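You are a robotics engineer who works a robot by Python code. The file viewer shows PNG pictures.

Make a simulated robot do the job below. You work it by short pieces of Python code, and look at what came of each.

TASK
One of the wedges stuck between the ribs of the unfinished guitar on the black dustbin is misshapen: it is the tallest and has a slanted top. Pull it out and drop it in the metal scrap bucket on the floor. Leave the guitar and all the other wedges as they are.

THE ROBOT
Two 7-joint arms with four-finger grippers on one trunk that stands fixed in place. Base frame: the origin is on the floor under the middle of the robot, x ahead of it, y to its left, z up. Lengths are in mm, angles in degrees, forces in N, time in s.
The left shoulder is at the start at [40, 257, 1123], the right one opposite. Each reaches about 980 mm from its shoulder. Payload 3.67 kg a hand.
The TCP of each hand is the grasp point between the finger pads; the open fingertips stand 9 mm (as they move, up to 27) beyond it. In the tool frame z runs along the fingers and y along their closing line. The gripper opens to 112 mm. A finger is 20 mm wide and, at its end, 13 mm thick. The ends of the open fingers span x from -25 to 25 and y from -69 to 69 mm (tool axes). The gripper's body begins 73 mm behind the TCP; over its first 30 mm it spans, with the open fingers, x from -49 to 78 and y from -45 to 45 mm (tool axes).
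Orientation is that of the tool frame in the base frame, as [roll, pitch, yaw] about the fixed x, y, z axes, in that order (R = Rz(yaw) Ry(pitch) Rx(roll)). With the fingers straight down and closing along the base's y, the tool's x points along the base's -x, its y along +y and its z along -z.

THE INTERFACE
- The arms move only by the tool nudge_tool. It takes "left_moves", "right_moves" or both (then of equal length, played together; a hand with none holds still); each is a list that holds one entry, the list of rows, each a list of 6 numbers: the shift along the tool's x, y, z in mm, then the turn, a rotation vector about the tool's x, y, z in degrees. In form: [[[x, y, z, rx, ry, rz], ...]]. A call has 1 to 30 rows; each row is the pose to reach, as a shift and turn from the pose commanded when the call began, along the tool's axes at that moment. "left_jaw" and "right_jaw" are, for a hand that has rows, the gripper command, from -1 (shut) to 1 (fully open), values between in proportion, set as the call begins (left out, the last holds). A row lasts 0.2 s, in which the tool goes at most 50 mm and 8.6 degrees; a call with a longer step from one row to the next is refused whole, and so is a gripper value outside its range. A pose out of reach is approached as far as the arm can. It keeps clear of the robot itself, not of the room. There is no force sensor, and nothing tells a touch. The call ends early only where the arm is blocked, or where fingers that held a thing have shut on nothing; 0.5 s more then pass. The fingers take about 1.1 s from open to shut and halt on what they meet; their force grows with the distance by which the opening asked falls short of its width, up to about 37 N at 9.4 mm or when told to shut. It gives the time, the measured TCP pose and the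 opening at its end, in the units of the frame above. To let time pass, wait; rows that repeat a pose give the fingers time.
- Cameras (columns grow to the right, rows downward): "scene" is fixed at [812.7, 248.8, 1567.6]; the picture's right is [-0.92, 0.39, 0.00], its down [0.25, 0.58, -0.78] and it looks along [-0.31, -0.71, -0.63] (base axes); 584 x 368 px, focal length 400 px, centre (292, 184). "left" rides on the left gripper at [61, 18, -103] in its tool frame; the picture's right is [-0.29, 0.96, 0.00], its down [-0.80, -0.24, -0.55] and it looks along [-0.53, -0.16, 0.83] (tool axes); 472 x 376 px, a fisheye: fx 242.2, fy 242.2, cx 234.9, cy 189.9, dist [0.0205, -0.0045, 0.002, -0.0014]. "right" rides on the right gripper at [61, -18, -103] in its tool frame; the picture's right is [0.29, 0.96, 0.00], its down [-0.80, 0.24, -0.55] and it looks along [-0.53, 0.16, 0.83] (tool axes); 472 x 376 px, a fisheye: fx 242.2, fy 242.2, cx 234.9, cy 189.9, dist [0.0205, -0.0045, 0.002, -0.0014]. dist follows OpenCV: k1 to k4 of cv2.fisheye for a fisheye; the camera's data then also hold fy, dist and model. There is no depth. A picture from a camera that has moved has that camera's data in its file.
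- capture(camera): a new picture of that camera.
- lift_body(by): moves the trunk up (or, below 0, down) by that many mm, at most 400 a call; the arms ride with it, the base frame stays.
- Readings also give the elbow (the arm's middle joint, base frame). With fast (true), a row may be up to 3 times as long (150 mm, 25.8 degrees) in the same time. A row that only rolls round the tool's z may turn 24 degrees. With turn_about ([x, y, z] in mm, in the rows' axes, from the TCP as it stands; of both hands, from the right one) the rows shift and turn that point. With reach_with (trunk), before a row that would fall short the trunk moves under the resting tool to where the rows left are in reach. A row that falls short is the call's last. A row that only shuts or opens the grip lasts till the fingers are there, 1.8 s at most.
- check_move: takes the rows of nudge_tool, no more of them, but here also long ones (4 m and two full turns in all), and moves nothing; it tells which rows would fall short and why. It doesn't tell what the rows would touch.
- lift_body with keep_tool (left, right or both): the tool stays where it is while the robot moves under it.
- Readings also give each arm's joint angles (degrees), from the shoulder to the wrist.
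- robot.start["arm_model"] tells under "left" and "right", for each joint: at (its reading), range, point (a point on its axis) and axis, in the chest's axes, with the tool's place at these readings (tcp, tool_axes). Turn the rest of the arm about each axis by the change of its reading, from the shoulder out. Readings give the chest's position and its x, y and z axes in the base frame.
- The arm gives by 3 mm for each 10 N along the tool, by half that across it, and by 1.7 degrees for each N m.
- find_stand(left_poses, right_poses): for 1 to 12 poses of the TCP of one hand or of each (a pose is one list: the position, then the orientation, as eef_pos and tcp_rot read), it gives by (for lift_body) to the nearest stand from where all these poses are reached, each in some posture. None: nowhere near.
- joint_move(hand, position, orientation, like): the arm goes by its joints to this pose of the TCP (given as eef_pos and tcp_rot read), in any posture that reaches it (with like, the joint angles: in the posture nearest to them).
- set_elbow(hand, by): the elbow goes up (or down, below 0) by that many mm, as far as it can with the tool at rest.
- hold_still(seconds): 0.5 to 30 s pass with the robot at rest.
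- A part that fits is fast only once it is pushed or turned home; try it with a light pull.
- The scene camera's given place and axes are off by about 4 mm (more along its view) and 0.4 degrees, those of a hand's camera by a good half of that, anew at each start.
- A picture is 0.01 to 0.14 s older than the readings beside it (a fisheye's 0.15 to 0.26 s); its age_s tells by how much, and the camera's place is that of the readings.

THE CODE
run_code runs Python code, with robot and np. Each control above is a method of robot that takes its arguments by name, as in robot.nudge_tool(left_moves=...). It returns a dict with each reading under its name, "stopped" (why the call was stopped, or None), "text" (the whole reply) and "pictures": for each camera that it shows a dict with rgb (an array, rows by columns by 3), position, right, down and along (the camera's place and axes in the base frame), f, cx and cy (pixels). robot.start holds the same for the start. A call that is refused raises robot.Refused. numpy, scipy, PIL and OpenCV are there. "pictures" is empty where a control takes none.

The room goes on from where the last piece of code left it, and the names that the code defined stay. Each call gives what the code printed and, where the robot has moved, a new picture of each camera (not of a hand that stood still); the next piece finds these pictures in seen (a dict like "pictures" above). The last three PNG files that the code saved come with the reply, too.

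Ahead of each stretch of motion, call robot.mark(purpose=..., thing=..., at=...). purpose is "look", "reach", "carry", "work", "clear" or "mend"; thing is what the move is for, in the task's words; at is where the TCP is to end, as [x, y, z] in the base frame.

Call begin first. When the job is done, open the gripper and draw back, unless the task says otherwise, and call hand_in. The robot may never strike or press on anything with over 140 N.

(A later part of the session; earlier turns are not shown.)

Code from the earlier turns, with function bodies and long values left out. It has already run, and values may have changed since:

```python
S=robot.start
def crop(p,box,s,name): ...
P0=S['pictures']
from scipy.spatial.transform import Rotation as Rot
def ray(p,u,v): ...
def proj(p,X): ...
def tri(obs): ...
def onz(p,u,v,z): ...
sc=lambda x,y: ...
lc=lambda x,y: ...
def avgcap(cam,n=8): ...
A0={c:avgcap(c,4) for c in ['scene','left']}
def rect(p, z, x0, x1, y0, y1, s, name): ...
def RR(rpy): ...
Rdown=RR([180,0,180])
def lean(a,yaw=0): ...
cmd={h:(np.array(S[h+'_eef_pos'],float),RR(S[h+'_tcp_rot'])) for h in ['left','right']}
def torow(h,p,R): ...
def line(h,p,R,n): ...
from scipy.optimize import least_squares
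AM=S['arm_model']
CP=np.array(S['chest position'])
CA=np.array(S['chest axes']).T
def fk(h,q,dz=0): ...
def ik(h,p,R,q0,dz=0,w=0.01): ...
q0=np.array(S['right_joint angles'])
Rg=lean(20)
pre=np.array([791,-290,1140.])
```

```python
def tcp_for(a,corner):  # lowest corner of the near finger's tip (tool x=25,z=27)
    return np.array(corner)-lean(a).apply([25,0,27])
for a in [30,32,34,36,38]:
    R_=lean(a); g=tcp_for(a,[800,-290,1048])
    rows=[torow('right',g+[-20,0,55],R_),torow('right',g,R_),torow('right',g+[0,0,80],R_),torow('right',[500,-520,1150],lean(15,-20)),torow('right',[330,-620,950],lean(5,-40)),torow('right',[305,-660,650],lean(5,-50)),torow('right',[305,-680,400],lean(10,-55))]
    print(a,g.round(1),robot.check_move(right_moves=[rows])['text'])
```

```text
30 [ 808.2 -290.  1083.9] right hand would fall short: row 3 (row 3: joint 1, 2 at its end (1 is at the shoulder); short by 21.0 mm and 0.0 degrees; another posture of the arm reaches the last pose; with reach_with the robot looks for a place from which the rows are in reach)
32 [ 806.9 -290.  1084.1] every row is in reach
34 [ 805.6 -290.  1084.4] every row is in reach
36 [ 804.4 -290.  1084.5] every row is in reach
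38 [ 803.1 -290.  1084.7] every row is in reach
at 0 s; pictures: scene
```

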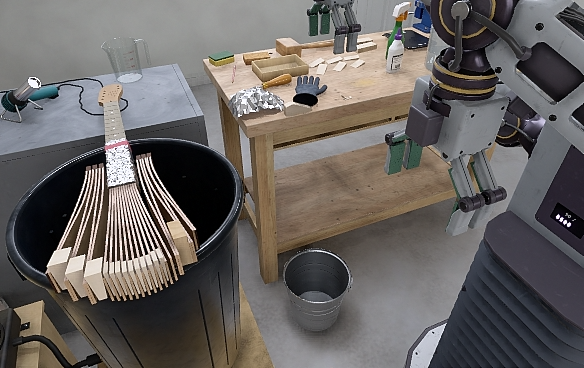

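```python
def go(h,p,R,n,jaw=None,rows=None):
    kw={h+'_moves':[rows or line(h,p,R,n)]}
    if jaw is not None: kw[h+'_jaw']=jaw
    r=robot.nudge_tool(**kw); cmd[h]=(np.array(p,float),R); print(r['text']); return r
Rg=lean(34); pre=[785,-290,1132]
robot.mark(purpose='reach',thing='misshapen wedge',at=[806,-290,1085])
r1=go('right',pre,Rg,16,jaw=0.25)
```

```text
clock: 4.4
left_eef_pos: [508.3, -27.9, 1254.1]
left_tcp_rot: [179.9, -0.1, -179.9]
left_finger_gap: 112.0
left_joint angles: [118.5, 11.3, -76.5, 71.7, 112.7, -115.3, 69.0]
left_elbow: [343.7, 296.8, 1295.5]
right_eef_pos: [785.5, -290.9, 1133.9]
right_tcp_rot: [-179.9, 33.7, -179.9]
right_finger_gap: 70.5
right_joint angles: [-49.1, 145.3, 51.2, 71.7, 108.4, -59.5, 29.8]
right_elbow: [280.5, -435.6, 1306.2]
right joints allow a turn about the tool's z of: [140.0, -200.0]
trunk travel left (down, up): [-243.0, 271.0]
chest position: [6.4, -1.6, 1121.2]
chest axes: [[1.0, 0.0, -0.0051], [0.0, 1.0, 0.0012], [0.0051, -0.0012, 1.0]]
at 4 s; pictures: scene, right
```

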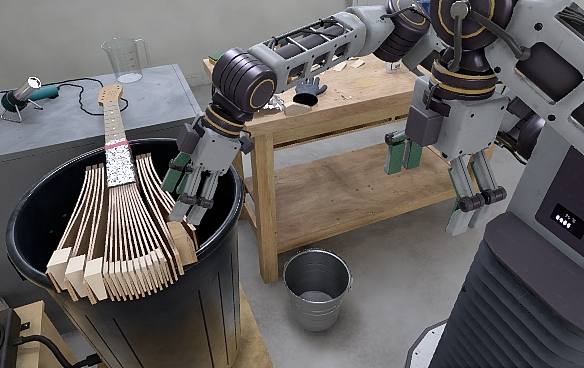

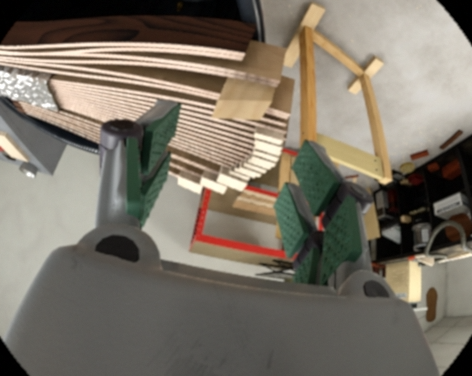

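```python
A1={c:avgcap(c,4) for c in ['scene','left','right']}
crop(A1['right'],(195,30,305,140),10,'a.png')
crop(A1['right'],(130,80,350,270),6,'b.png')
crop(A1['scene'],(145,160,235,285),10,'c.png')
print({a:b for a,b in A1['right'].items() if a!='rgb'})
```

```text
{'position': array([ 676.3, -309.2, 1185.6]), 'right': array([-0.2394,  0.9576, -0.1606]), 'down': array([0.3562, 0.2405, 0.903 ]), 'along': array([ 0.9032,  0.1591, -0.3986]), 'f': 242.2, 'cx': 234.9, 'cy': 189.9, 'fy': 242.2, 'dist': array([ 0.0205, -0.0045,  0.002 , -0.0014]), 'model': 'fisheye', 'age_s': 0.172}
at 4 s; pictures: a.png, b.png, c.png
```

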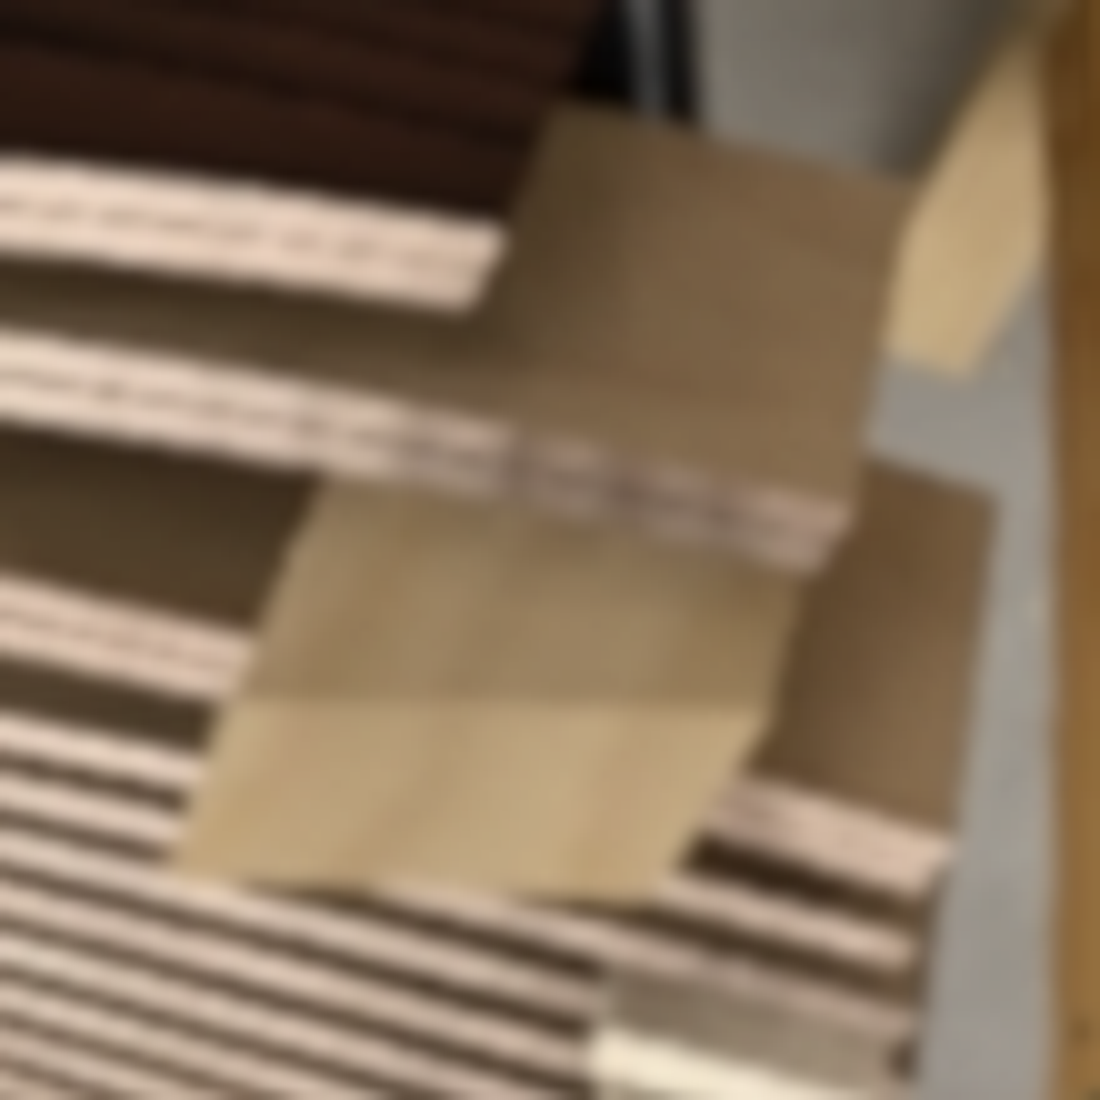

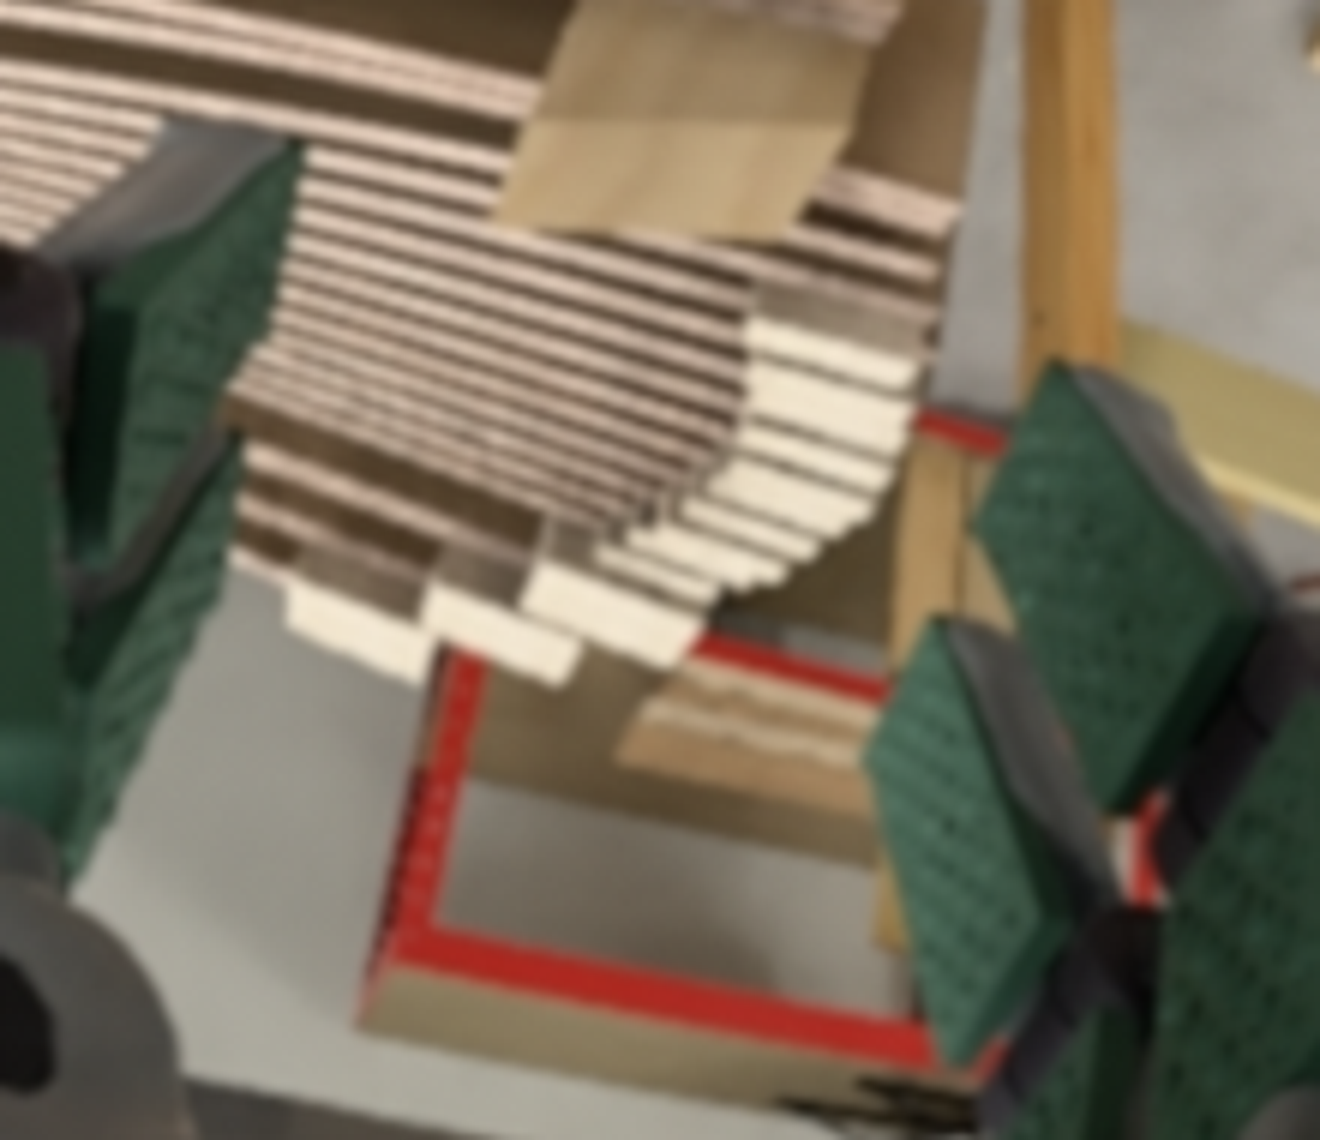

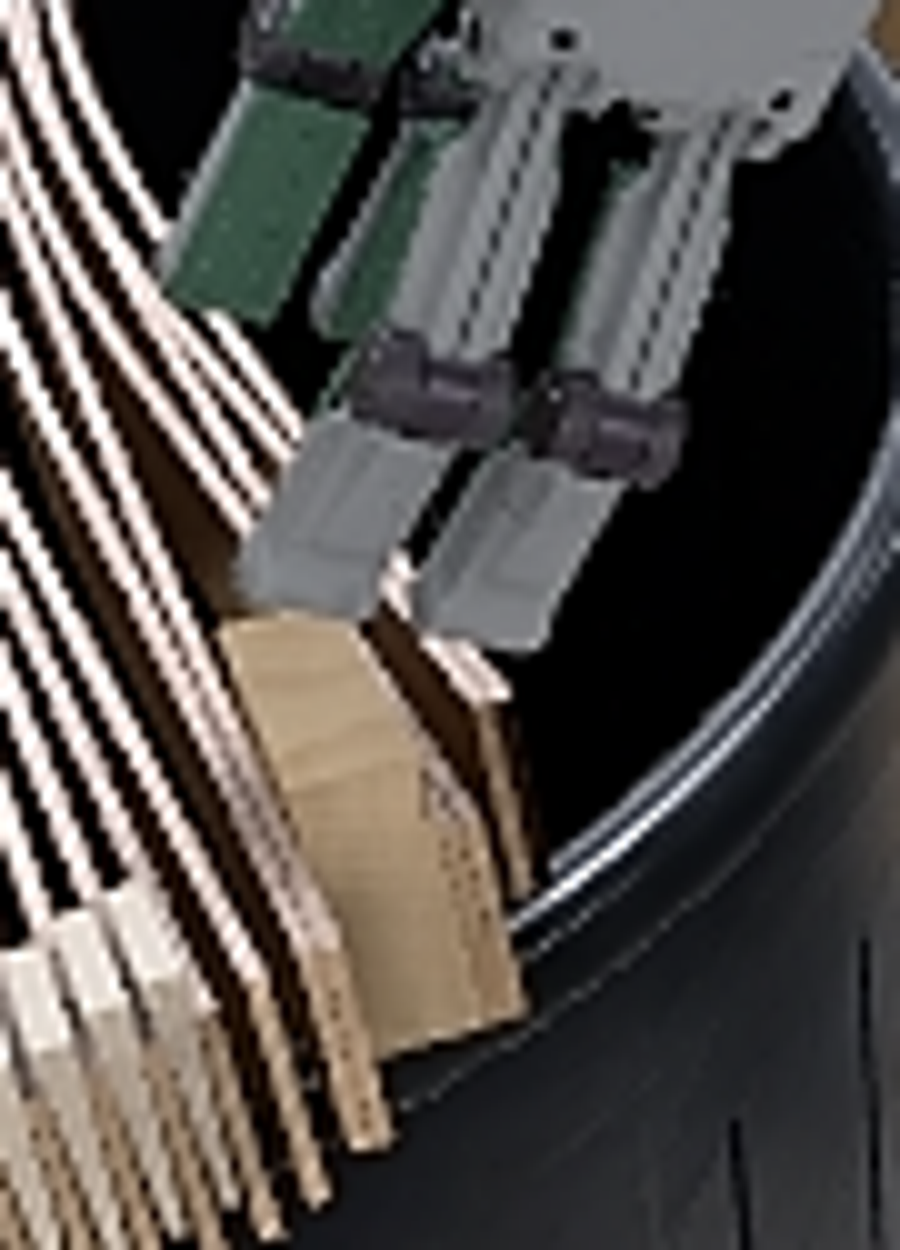

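```python
pt=np.array(r1['right_eef_pos']); Rt=RR(r1['right_tcp_rot'])
for off in [0.5,0]:
    print('off',off)
    ra=lambda x,y:(A1['right'],195+x/10-off,30+y/10-off)
    rb=lambda x,y:(A1['right'],130+x/6-off,80+y/6-off)
    s0=lambda x,y:(A0['scene'],150+x/14-off,205+y/14-off)
    s1=lambda x,y:(A1['scene'],145+x/10-off,160+y/10-off)
    s8=lambda x,y:(A0['scene'],30+x/8-off,190+y/8-off)
    W={}
    for nm,o in dict(near_mx=[s0(520,422),ra(772,710)],near_px=[s0(332,480),ra(655,905)],far_mx=[s0(392,208),ra(232,698)],far_px=[s0(232,245),ra(162,872)],
                 rib1=[s0(648,345),ra(508,230)],rib2=[s0(600,515),ra(852,510)],rib3=[s0(405,698),ra(955,840)],
                 rib2bot=[s0(668,790),ra(915,188)],w3a=[s8(582,537),rb(540,562)],w3b=[s8(435,697),rb(672,668)],w1=[s8(135,612),rb(420,685)],thin=[s0(125,598),rb(748,315)]).items():
        W[nm]=tri(o); print(nm,W[nm])
    for nm,(o,y) in dict(a=(rb(1055,358),35.25),b=(rb(970,522),35.25),c=(rb(935,618),35.25),d=(rb(862,760),35.25),e=(rb(305,138),-35.25),f=(rb(272,335),-35.25),g=(rb(245,432),-35.25),h=(rb(226,590),-35.25),
                         sh=(s1(165,298),-35.25),sg=(s1(268,328),-35.25),sf=(s1(325,338),-35.25)).items():
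        c,d=ray(*o); c=Rt.inv().apply(c-pt); d=Rt.inv().apply(d); print(nm,(c+d*(y-c[1])/d[1]).round(1))
```

```text
off 0.5
near_mx (array([ 791.5, -273.1, 1060.2]), [array([-1. , -0.6]), array([ 2.2, -1.8])])
near_px (array([ 815.1, -273.4, 1059.8]), [array([-1.2, -0.8]), array([ 2.5, -2. ])])
far_mx (array([ 798.7, -309.3, 1067.8]), [array([-0.7, -0.6]), array([ 1.8, -1.5])])
far_px (array([ 818.8, -310.8, 1067.9]), [array([-0.8, -0.7]), array([ 1.9, -1.5])])
rib1 (array([ 772.6, -300.3, 1040.9]), [array([-1.1, -0.6]), array([ 2.5, -2.1])])
rib2 (array([ 785.1, -270.3, 1043.3]), [array([-1.2, -0.5]), array([ 2.4, -1.9])])
rib3 (array([ 813.6, -249.1, 1043.9]), [array([-1.2, -0.6]), array([ 2.3, -1.7])])
rib2bot (array([ 785.2, -266.1,  994.6]), [array([-1.4, -0.5]), array([ 2.3, -2. ])])
w3a (array([ 930.9, -284.5, 1055. ]), [array([-1. , -1.1]), array([ 1.6, -1.3])])
w3b (array([ 959.1, -249.1, 1057.8]), [array([-1., -1.]), array([ 1.4, -1.1])])
w1 (array([1015.8, -300. , 1054. ]), [array([-0.8, -1. ]), array([ 1.1, -0.9])])
thin (array([ 841.7, -270.8, 1052.3]), [array([-1. , -0.7]), array([ 1.8, -1.4])])
a [25.9 35.2 25. ]
b [ 5.5 35.2 27.5]
c [-5.2 35.2 25. ]
d [-25.8  35.2  26.2]
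e [ 31.3 -35.2   6.2]
f [ 12.7 -35.2  10.4]
g [  5.6 -35.2   5.6]
h [-13.5 -35.2  10.4]
sh [-18.6 -35.2  19.5]
sg [  0.8 -35.2  20.8]
sf [ 11.2 -35.2  20.3]
off 0
near_mx (array([ 791.3, -272.3, 1060. ]), [array([-1.3, -0.7]), array([ 2.8, -2.3])])
near_px (array([ 814.8, -272.6, 1059.8]), [array([-1.5, -1. ]), array([ 3. , -2.4])])
far_mx (array([ 798.5, -308.6, 1067.6]), [array([-1. , -0.8]), array([ 2.5, -2. ])])
far_px (array([ 818.5, -310. , 1067.8]), [array([-1. , -0.9]), array([ 2.5, -2. ])])
rib1 (array([ 772.4, -299.6, 1040.6]), [array([-1.4, -0.7]), array([ 3.2, -2.7])])
rib2 (array([ 784.9, -269.5, 1043. ]), [array([-1.5, -0.7]), array([ 3. , -2.4])])
rib3 (array([ 813.4, -248.3, 1043.8]), [array([-1.5, -0.8]), array([ 2.8, -2.1])])
rib2bot (array([ 785. , -265.2,  994.4]), [array([-1.7, -0.6]), array([ 2.8, -2.4])])
w3a (array([ 930.4, -283.5, 1055.2]), [array([-1.2, -1.3]), array([ 2. , -1.6])])
w3b (array([ 958.7, -248.1, 1058.1]), [array([-1.2, -1.3]), array([ 1.7, -1.3])])
w1 (array([1015.2, -298.8, 1054.4]), [array([-1. , -1.3]), array([ 1.4, -1.1])])
thin (array([ 841.4, -270. , 1052.3]), [array([-1.2, -0.9]), array([ 2.3, -1.8])])
a [26.  35.2 24. ]
b [ 5.7 35.2 26.4]
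c [-4.8 35.2 23.9]
d [-25.3  35.2  25. ]
e [ 30.6 -35.2   8. ]
f [ 11.6 -35.2  12.5]
g [  4.3 -35.2   7.5]
h [-15.3 -35.2  12.6]
sh [-17.3 -35.2  20.2]
sg [  2.  -35.2  21.6]
sf [ 12.4 -35.2  21.1]
at 4 s; pictures: none, as the robot has not moved
```

```python
off=0.5
l0=lambda x,y:(A0['left'],135+x/16-off,240+y/16-off)
r0=lambda x,y:(P0['right'],x/3-off,y/3-off)
l3=lambda x,y:(P0['left'],x/3-off,y/3-off)
s3=lambda x,y:(P0['scene'],x/3-off,y/3-off)
for D in (P0,A0,A1):
    for k in D: D[k]['name']=k
def adj(p,c):
    q=dict(p); M=np.array([p['right'],p['down'],p['along']]).T
    q['position']=p['position']+M@c[:3]; M=M@Rot.from_rotvec(c[3:],degrees=True).as_matrix()
    q['right'],q['down'],q['along']=M.T; return q
free=dict(near_mx=[s0(520,422),ra(772,710),l0(440,552)],near_px=[s0(332,480),ra(655,905),l0(520,650)],far_mx=[s0(392,208),ra(232,698),l0(225,655)],far_px=[s0(232,245),ra(162,872)],
 rib1=[s0(648,345),ra(508,230),l0(238,372)],rib2=[s0(600,515),ra(852,510),l0(468,412)],rib3=[s0(405,698),ra(955,840),l0(700,530)],
 rib2bot=[s0(668,790),ra(915,188),l0(555,135)],w3a=[s8(582,537),rb(540,562)],w3b=[s8(435,697),rb(672,668)],w1=[s8(135,612),rb(420,685)],thin=[s0(125,598),rb(748,315)],
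 bucket=[s3(951,826),l3(292,218),r0(623,107)],bench=[s3(742,385),r0(232,305)])
pR0,RR0=np.array(S['right_eef_pos']),RR(S['right_tcp_rot']); pL0,RL0=np.array(S['left_eef_pos']),RR(S['left_tcp_rot'])
names=list(free); ci={'scene':0,'right':1,'left':2}
def res(v):
    C=v[:18].reshape(3,6); zt,zo,hy=v[18:21]; X=v[21:].reshape(-1,3); out=[]
    def e(o,P,s=0.5): out.extend((proj(adj(o[0],C[ci[o[0]['name']]]),P)-o[1:])/s)
    for n,P in zip(names,X):
        for o in free[n]: e(o,P,1.0 if n in('bucket','bench') else .5)
    for o,x,y in [(rb(1055,358),25,1),(rb(970,522),5,1),(rb(935,618),-5,1),(rb(862,760),-25,1),(rb(305,138),25,-1),(rb(272,335),5,-1),(rb(245,432),-5,-1),(rb(226,590),-25,-1),(s1(165,298),-25,-1),(s1(268,328),-5,-1),(s1(325,338),5,-1)]:
        e(o,pt+Rt.apply([x,y*hy,zt]),.7)
    for o,x,y in [(r0(1033,485),25,1),(r0(985,567),5,1),(r0(962,610),-5,1),(r0(918,680),-25,1),(r0(408,303),25,-1)]: e(o,pR0+RR0.apply([x,y*56,zo]),1.5)
    for o,x,y in [(l3(365,480),25,-1),(l3(417,565),5,-1),(l3(440,607),-5,-1),(l3(486,680),-25,-1),(l3(1003,293),25,1),(l3(1015,403),5,1),(s3(1165,523),-25,-1),(s3(1202,515),-5,-1),(s3(1222,508),5,-1),(s3(1257,499),25,-1)]: e(o,pL0+RL0.apply([x,y*56,zo]),1.5)
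    out.extend((C/np.array([[4,4,6,.4,.4,.4],[2.2,2.2,3,.25,.25,.25],[2.2,2.2,3,.25,.25,.25]])).ravel())
    out.extend([(zt-24)/2,(zo-9)/1,(hy-35.25)/1])
    return np.array(out)
v0=np.r_[np.zeros(18),24,9,35.25,np.concatenate([tri(free[n])[0] for n in names])]
s=least_squares(res,v0,loss='soft_l1'); v=s.x; C=v[:18].reshape(3,6)
print(C.round(2),v[18:21].round(1)); Wd=dict(zip(names,v[21:].reshape(-1,3)))
for n in names: print(n,Wd[n].round(1))
print(res(v).round(1))
```

```text
[[-7.500e-01  1.100e+00 -1.104e+01 -9.000e-02 -2.500e-01  1.200e-01]
 [ 1.000e+00  8.300e-01  1.260e+00  3.000e-02  1.900e-01 -2.100e-01]
 [ 7.900e-01  2.970e+00  4.600e+00 -1.000e-02  1.300e-01 -4.000e-02]] [25.2  8.7 36.3]
near_mx [ 797.2 -271.6 1057.7]
near_px [ 821.4 -272.  1057.5]
far_mx [ 805.  -308.7 1064.9]
far_px [ 825.7 -310.2 1065.1]
rib1 [ 778.4 -299.7 1037.5]
rib2 [ 790.8 -268.8 1040.2]
rib3 [ 819.7 -247.2 1041.3]
rib2bot [ 790.7 -265.   990.9]
w3a [ 939.7 -283.  1052.8]
w3b [ 968.1 -246.6 1055.9]
w1 [1026.1 -298.5 1052. ]
thin [ 848.6 -269.2 1049.7]
bucket [ 310.9 -678.4  221.9]
bench [ 511.3 -862.7  884.8]
[ 0.6  0.  -0.3  0.2  0.3 -0.5 -0.2 -0.5  0.1 -0.3  0.6  0.3  0.7  0.4
 -0.3  0.3  0.2 -0.3  0.2  0.2 -0.1  0.1 -0.1  0.2  0.1  0.2 -0.9 -0.4
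  0.1  0.3 -0.   0.1 -0.4  0.1  0.  -0.  -0.   0.   0.  -0.1 -0.1 -0.1
  0.1 -0.3  0.5  0.6 -0.4 -0.5  0.3 -0.3 -0.1 -0.1  0.1 -0.1 -0.1 -0.1
  0.1 -0.1  0.2  0.2 -0.1  0.1  0.6  0.4 -0.4  0.4 -0.2  0.2 -1.3 -0.7
  0.6 -0.5 -1.1  0.3  0.2  2.3 -0.5 -1.5  0.1 -0.6  0.5  0.4 -1.7  0.6
  0.5 -0.7 -2.   1.4 -0.7  0.5  0.1 -0.3 -0.5 -0.1  1.7 -0.9  1.6  0.1
  1.6 -0.7  1.6 -0.3  3.9 -0.8  0.4 -0.7 -0.2  0.2 -0.  -0.  -0.3  0.1
 -0.2  0.1  0.2  0.8  0.1  0.5  0.2 -0.2 -0.2  0.2  0.1 -0.1 -0.2  0.3
 -1.8 -0.2 -0.6  0.3  0.5  0.4  0.4  0.1  0.8 -0.9  0.4  1.4  1.5 -0.
  0.5 -0.1  0.6 -0.3  1. ]
at 4 s; pictures: none, as the robot has not moved
```

```python
robot.mark(purpose='reach',thing='misshapen wedge',at=[812,-290,1080])
r2=go('right',[810.5,-290,1084],Rg,5)
A2={c:avgcap(c,4) for c in ['scene','left','right']}
for k in A2: A2[k]['name']=k
crop(A2['right'],(150,70,350,230),7,'a.png')
crop(A2['scene'],(135,180,225,290),10,'b.png')
crop(A2['left'],(130,235,200,300),12,'c.png')
```

```text
clock: 5.9
left_eef_pos: [508.4, -27.8, 1254.0]
left_tcp_rot: [179.9, -0.1, -179.9]
left_finger_gap: 112.0
left_joint angles: [118.5, 11.3, -76.5, 71.8, 112.7, -115.3, 69.0]
left_elbow: [343.9, 294.2, 1294.3]
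right_eef_pos: [809.7, -288.9, 1085.5]
right_tcp_rot: [-180.0, 33.6, -179.9]
right_finger_gap: 70.5
right_joint angles: [-56.2, 146.2, 54.0, 68.3, 104.9, -56.9, 30.0]
right_elbow: [306.2, -431.3, 1277.9]
right joints allow a turn about the tool's z of: [140.0, -200.0]
trunk travel left (down, up): [-243.0, 271.0]
chest position: [6.6, -1.6, 1121.3]
chest axes: [[1.0, 0.0, -0.0054], [0.0, 1.0, 0.0011], [0.0054, -0.0011, 1.0]]
at 6 s; pictures: scene, right, a.png, b.png, c.png
```

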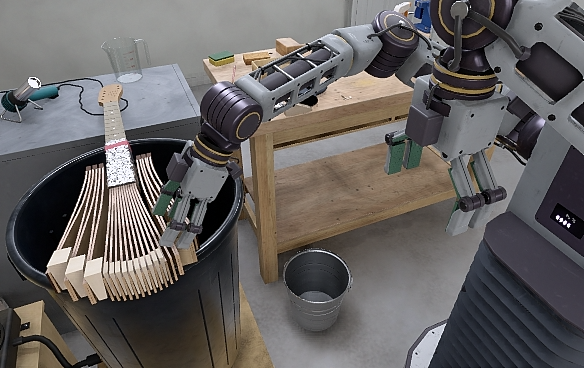

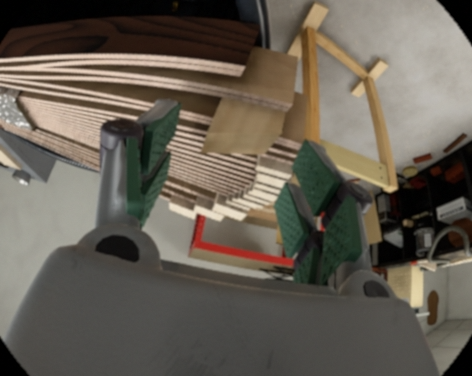

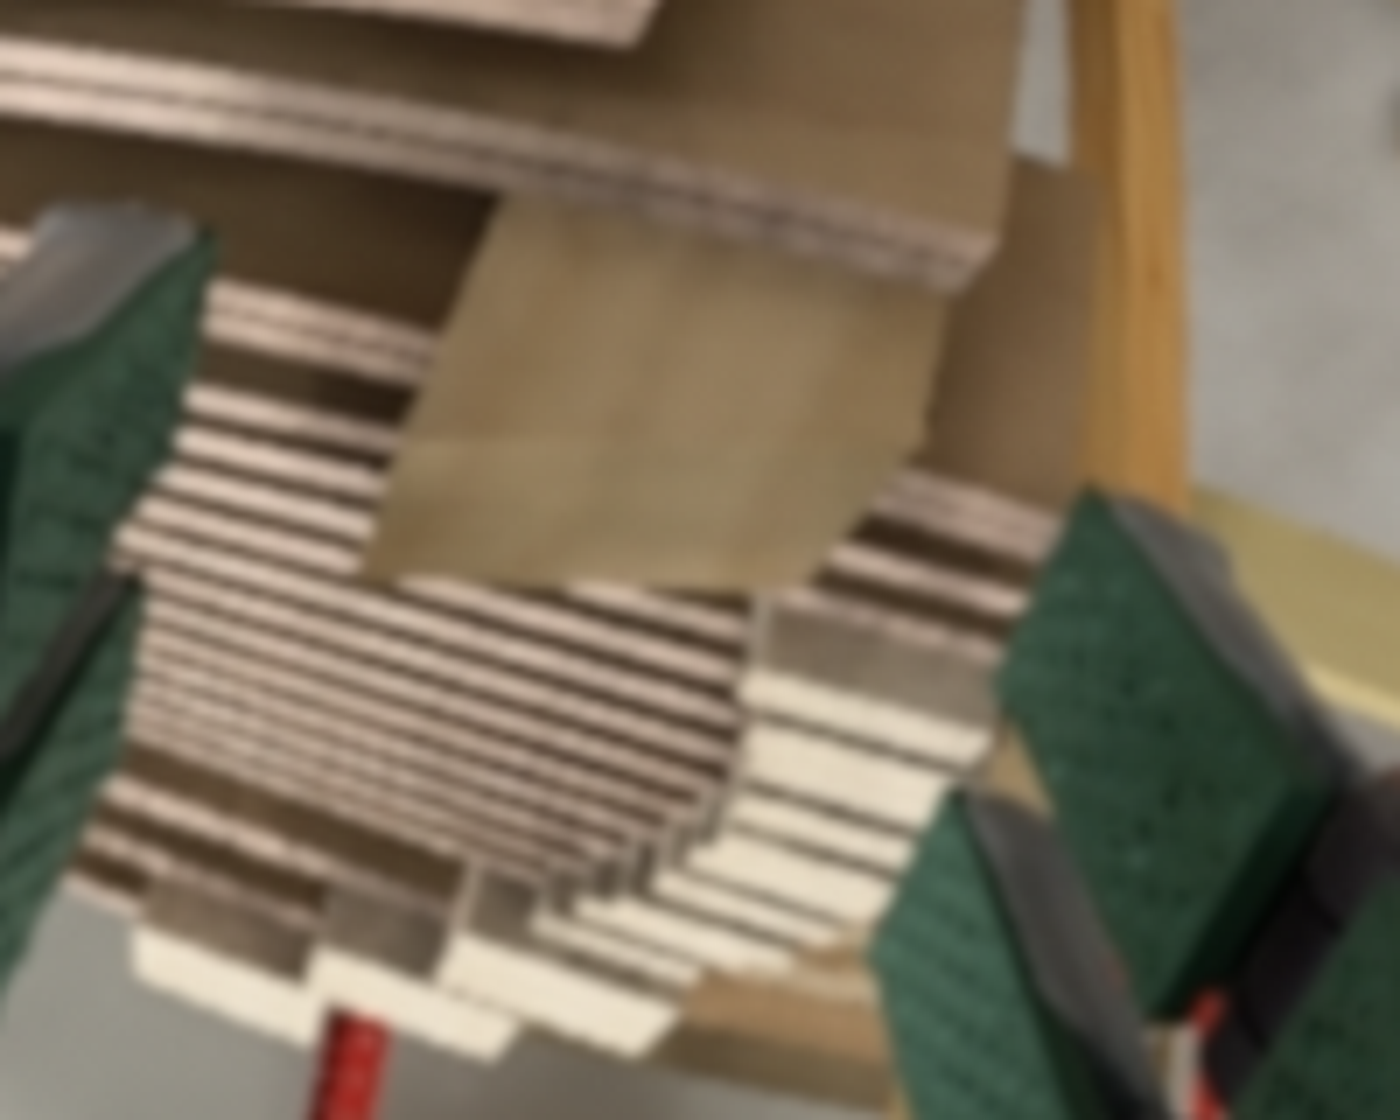

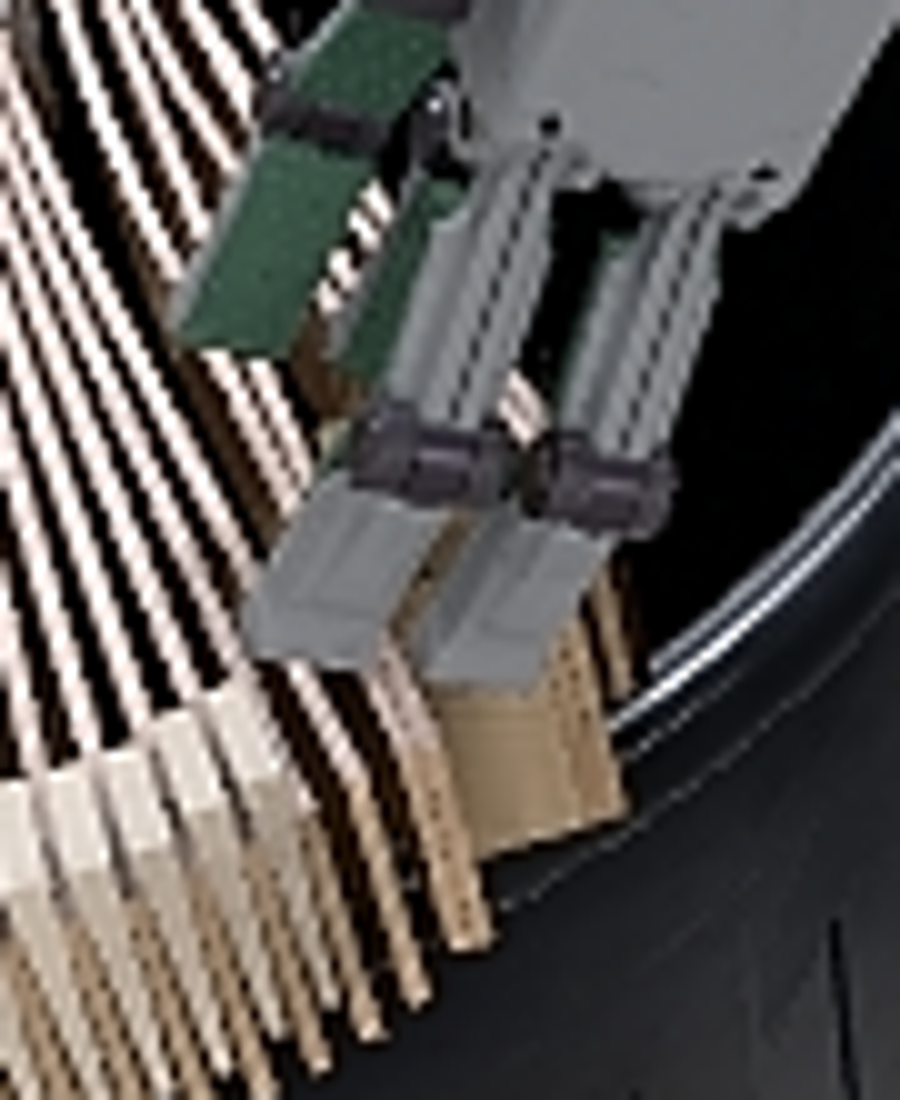

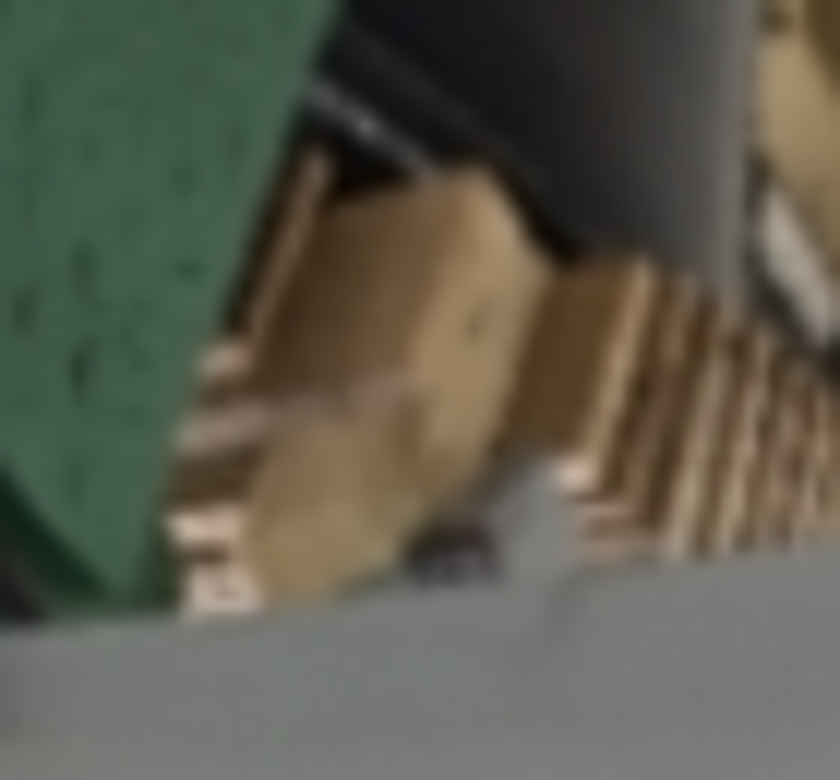

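```python
r2a=lambda x,y:(A2['right'],150+x/7-off,70+y/7-off)
s2=lambda x,y:(A2['scene'],135+x/10-off,180+y/10-off)
for n,q in dict(near_mx=(925,440),near_px=(800,592),far_mx=(398,440),far_px=(358,577),rib2=(998,238),w3a=(460,930),w3b=(640,1057),w1=(310,1045),thin=(750,668)).items():
    o=r2a(*q); print(n,(proj(adj(o[0],C[1]),Wd[n])-o[1:]).round(1), tri([(adj(z[0],C[1]),z[1],z[2]) for z in (free[n][1],o)]))
    free[n].append(o)
pt2=np.array(r2['right_eef_pos']); Rt2=RR(r2['right_tcp_rot'])
def res2(v):
    out=list(res(v)); C=v[:18].reshape(3,6); zt,zo,hy=v[18:21]
    for o,x in [(s2(178,335),-25),(s2(285,360),-5),(s2(340,372),5)]:
        out.extend((proj(adj(o[0],C[0]),pt2+Rt2.apply([x,-hy,zt]))-o[1:])/.7)
    return np.array(out)
v=least_squares(res2,v,loss='soft_l1').x; C=v[:18].reshape(3,6)
print(C.round(2),v[18:21].round(1)); Wd=dict(zip(names,v[21:].reshape(-1,3)))
for n in names: print(n,Wd[n].round(1),Rt2.inv().apply(Wd[n]-pt2).round(1))
print('lowest corner',pt2+Rt2.apply([25,0,27]))
```

```text
near_mx [-0.7  0.5] (array([ 797.5, -271.3, 1057. ]), [array([ 0.2, -0.1]), array([-0.2,  0.1])])
near_px [0.4 0.4] (array([ 823.6, -271.6, 1055.8]), [array([-0.1,  0. ]), array([0.2, 0. ])])
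far_mx [ 0.1 -0.5] (array([ 802.9, -308.6, 1066.6]), [array([ 0., -0.]), array([0., 0.])])
far_px [-1.9 -0.3] (array([ 825.9, -309.6, 1064.9]), [array([0.7, 0.2]), array([-0.9, -0.2])])
rib2 [-0.1 -0.1] (array([ 790.3, -269. , 1040.8]), [array([ 0., -0.]), array([0., 0.])])
w3a [-0.5  1. ] (array([ 949.1, -281.9, 1048.3]), [array([0.3, 0. ]), array([-0.3, -0. ])])
w3b [-0.6  0. ] (array([ 968.4, -246.1, 1055.7]), [array([0.3, 0. ]), array([-0.3,  0. ])])
w1 [-0.5  0.6] (array([1034.7, -298. , 1048.9]), [array([0.2, 0. ]), array([-0.2, -0. ])])
thin [-0.8 -0.2] (array([ 847.3, -269.2, 1050.5]), [array([ 0.3, -0. ]), array([-0.3,  0. ])])
[[-1.230e+00  1.110e+00 -1.159e+01 -1.000e-01 -2.100e-01  1.000e-02]
 [ 5.000e-01  6.800e-01  9.600e-01 -1.000e-02  3.800e-01 -1.200e-01]
 [ 6.700e-01  3.080e+00  4.570e+00  3.000e-02  1.800e-01 -3.000e-02]] [25.4  8.7 36.4]
near_mx [ 797.3 -271.3 1057.1] [26.  17.7 16.8]
near_px [ 821.8 -272.  1056.9] [ 5.7 16.9 30.5]
far_mx [ 805.3 -308.7 1064.6] [ 15.2 -19.8  14.9]
far_px [ 825.8 -309.4 1064.8] [ -1.9 -20.6  26.1]
rib1 [ 778.6 -299.6 1036.9] [ 52.9 -10.6  23.3]
rib2 [ 791.  -268.6 1039.7] [40.9 20.4 27.8]
rib3 [ 819.9 -246.8 1040.9] [16.2 42.1 42.8]
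rib2bot [ 790.7 -264.6  990.4] [68.4 24.4 68.7]
w3a [ 939.9 -282.4 1051.9] [-89.9   6.2 100.1]
w3b [ 968.2 -245.6 1055.7] [-115.6   43.   112.6]
w1 [1026.3 -297.7 1051.3] [-161.5   -9.2  148.4]
thin [ 848.7 -268.6 1049.4] [-12.6  20.3  51.7]
bucket [ 311.  -674.4  225.9] [ 891.7 -384.7  439.6]
bench [ 511.  -861.1  884.5] [ 360.8 -571.6    1.6]
lowest corner [ 803.81854977 -288.91026508 1049.17633777]
at 6 s; pictures: none, as the robot has not moved
```

```python
Rg=lean(34,-1.7)
robot.mark(purpose='reach',thing='misshapen wedge',at=[814,-291,1078])
r3=go('right',[813.8,-291.2,1078.2],Rg,1)
r3=robot.nudge_tool(right_moves=[[[0,0,0,0,0,0]]],right_jaw=-1); print(r3['text'])
A3={c:avgcap(c,3) for c in ['scene','left','right']}
crop(A3['right'],(150,70,350,230),6,'a.png')
crop(A3['scene'],(135,180,225,290),8,'b.png')
crop(A3['left'],(130,235,200,300),12,'c.png')
```

```text
clock: 6.5
left_eef_pos: [509.3, -28.5, 1253.3]
left_tcp_rot: [179.9, -0.2, -179.9]
left_finger_gap: 112.0
left_joint angles: [118.6, 11.2, -76.5, 71.5, 112.7, -115.4, 68.9]
left_elbow: [345.8, 293.9, 1296.0]
right_eef_pos: [811.9, -289.7, 1080.0]
right_tcp_rot: [-180.0, 33.8, 178.3]
right_finger_gap: 70.5
right_joint angles: [-57.3, 146.2, 55.2, 68.0, 102.7, -57.3, 32.4]
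right_elbow: [305.9, -430.4, 1270.5]
right joints allow a turn about the tool's z of: [140.0, -200.0]
trunk travel left (down, up): [-243.0, 271.0]
chest position: [5.3, -0.7, 1120.9]
chest axes: [[1.0, 0.0, -0.0057], [0.0, 1.0, 0.0013], [0.0057, -0.0013, 1.0]]
clock: 7.3
left_eef_pos: [508.8, -28.2, 1253.5]
left_tcp_rot: [179.9, -0.1, -179.9]
left_finger_gap: 112.0
left_joint angles: [118.6, 11.2, -76.5, 71.6, 112.7, -115.4, 69.0]
left_elbow: [345.8, 293.9, 1296.0]
right_eef_pos: [811.5, -289.3, 1079.8]
right_tcp_rot: [179.9, 34.2, 178.1]
right_finger_gap: 36.2
right_joint angles: [-57.1, 146.0, 55.0, 68.5, 102.4, -56.8, 32.9]
right_elbow: [309.9, -432.4, 1273.9]
right joints allow a turn about the tool's z of: [140.0, -200.0]
trunk travel left (down, up): [-243.0, 271.0]
chest position: [5.0, -0.5, 1121.0]
chest axes: [[1.0, 0.0001, -0.0053], [-0.0001, 1.0, 0.0011], [0.0053, -0.0011, 1.0]]
at 7 s; pictures: scene, right, a.png, b.png, c.png
```

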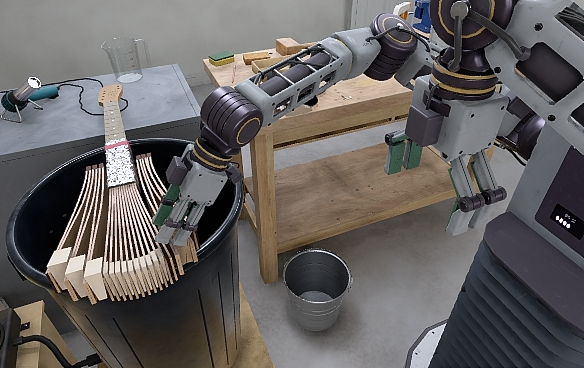

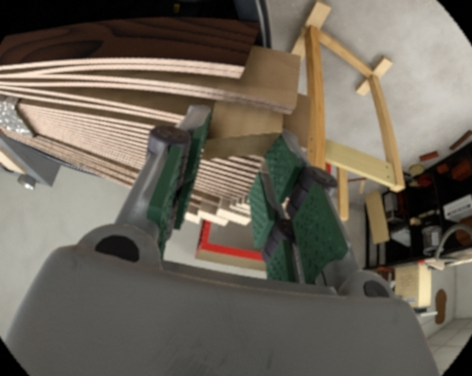

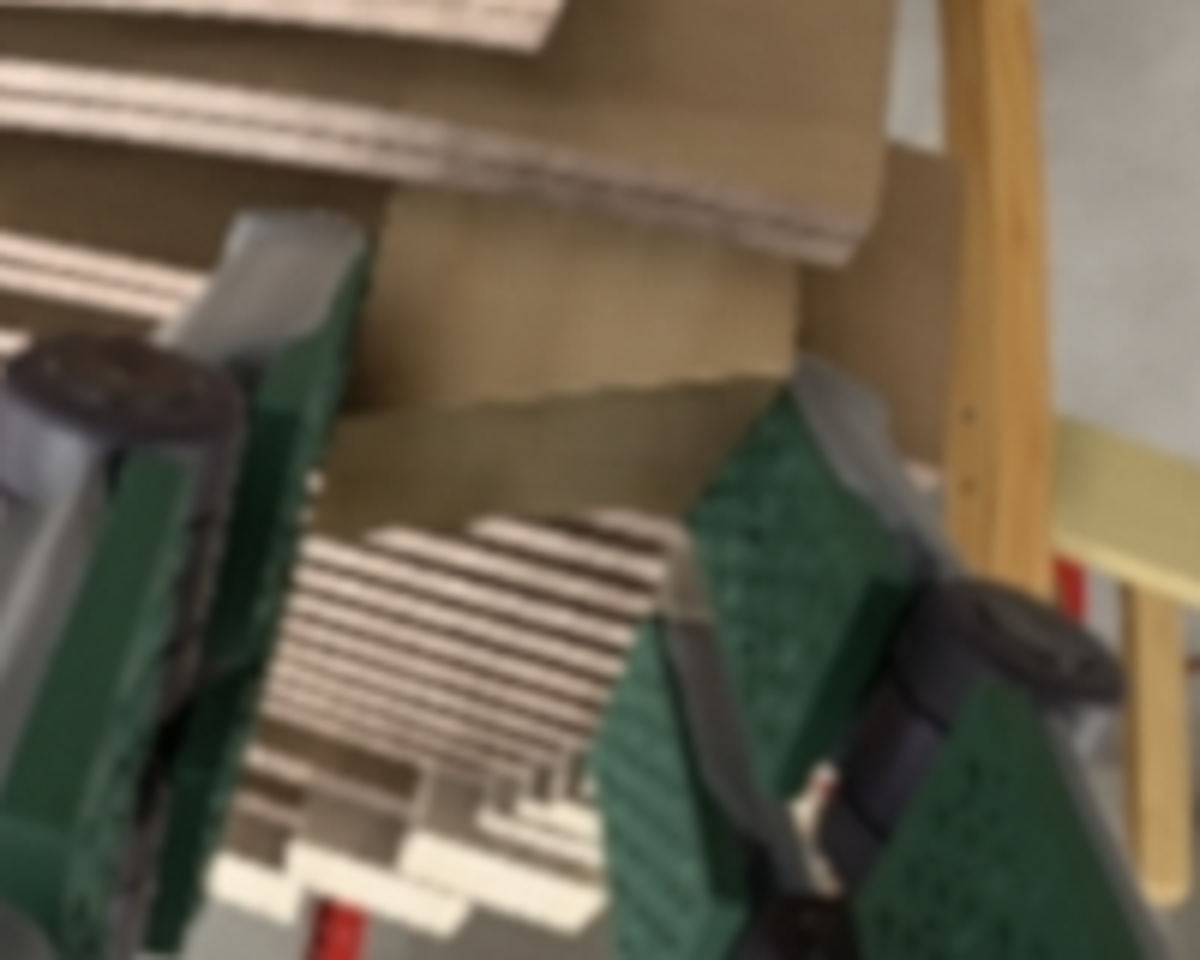

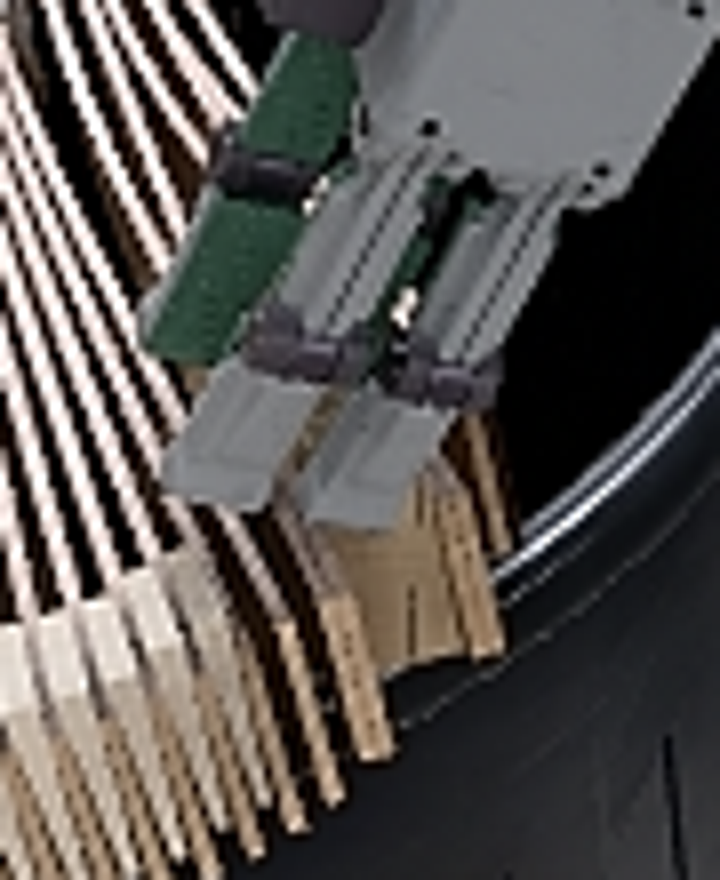

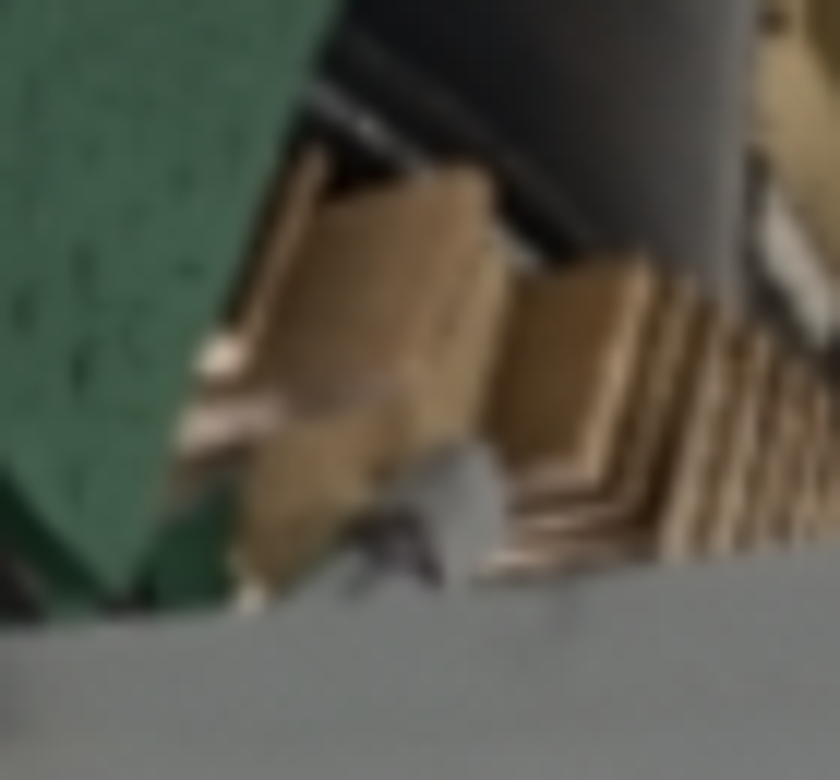

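```python
def onx(p,u,v,x):
    o,d=ray(p,u,v);return (o+d*(x-o[0])/d[0])
A3['right']['name']='right'; c3=adj(A3['right'],C[1])
pt3=np.array(r3['right_eef_pos']); Rt3=RR(r3['right_tcp_rot'])
for n,q in dict(near_mx=(792,372),near_px=(690,510),far_mx=(335,418),far_px=(305,540)).items():
    X=onx(c3,150+q[0]/6-.5,70+q[1]/6-.5,Wd[n][0]); print(n,X.round(1),(X-Wd[n]).round(1),Rt3.inv().apply(X-pt3).round(1))
for n,q,x in [('near side at rib',(800,265),797.3),('far side at rib',(392,182),805.3)]:
    print(n,onx(c3,150+q[0]/6-.5,70+q[1]/6-.5,x).round(1))
c2=adj(A2['right'],C[1])
for n,q,x in [('before near side at rib',(948,292),797.3),('before far side at rib',(503,192),805.3)]:
    print(n,onx(c2,*r2a(*q)[1:],x).round(1))
for q,x in [((790,388),25),((688,518),5),((655,618),-5),((590,745),-25),((378,225),25)]:
    c,d=ray(c3,150+q[0]/6-.5,70+q[1]/6-.5); c=Rt3.inv().apply(c-pt3); d=Rt3.inv().apply(d); T=(c+d*(x-c[0])/d[0]); print(T.round(1),(pt3+Rt3.apply(T)).round(1))
B=avgcap('right',8)
g=np.clip((B['rgb']/255.)**0.7*300,0,255).astype(np.uint8)
crop(dict(rgb=g),(180,85,320,185),10,'a.png')
crop(avgcap('scene',6),(155,225,210,280),18,'b.png')
```

```text
near_mx [ 797.3 -272.3 1054.9] [ 0.  -1.  -2.2] [26.2 16.5 12.3]
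near_px [ 821.8 -273.1 1055.1] [ 0.  -1.1 -1.8] [ 5.8 16.5 26. ]
far_mx [ 805.3 -307.9 1065.9] [0.  0.8 1.3] [ 12.4 -18.8   8.3]
far_px [ 825.8 -308.4 1066.5] [0.  1.1 1.7] [ -4.9 -18.6  19.3]
near side at rib [ 797.3 -272.2 1042.7]
far side at rib [ 805.3 -308.8 1039.2]
before near side at rib [ 797.3 -270.  1041. ]
before far side at rib [ 805.3 -306.2 1037.5]
[25.  16.7 11.7] [ 797.9 -272.1 1056.1]
[ 5.  16.6 25.9] [ 822.4 -273.  1055.6]
[-5.  16.5 22.8] [ 829.  -273.3 1063.8]
[-25.   16.8  28.5] [ 848.7 -273.6 1070.3]
[ 25.  -19.8  23.4] [ 803.3 -308.8 1046.4]
at 7 s; pictures: a.png, b.png
```

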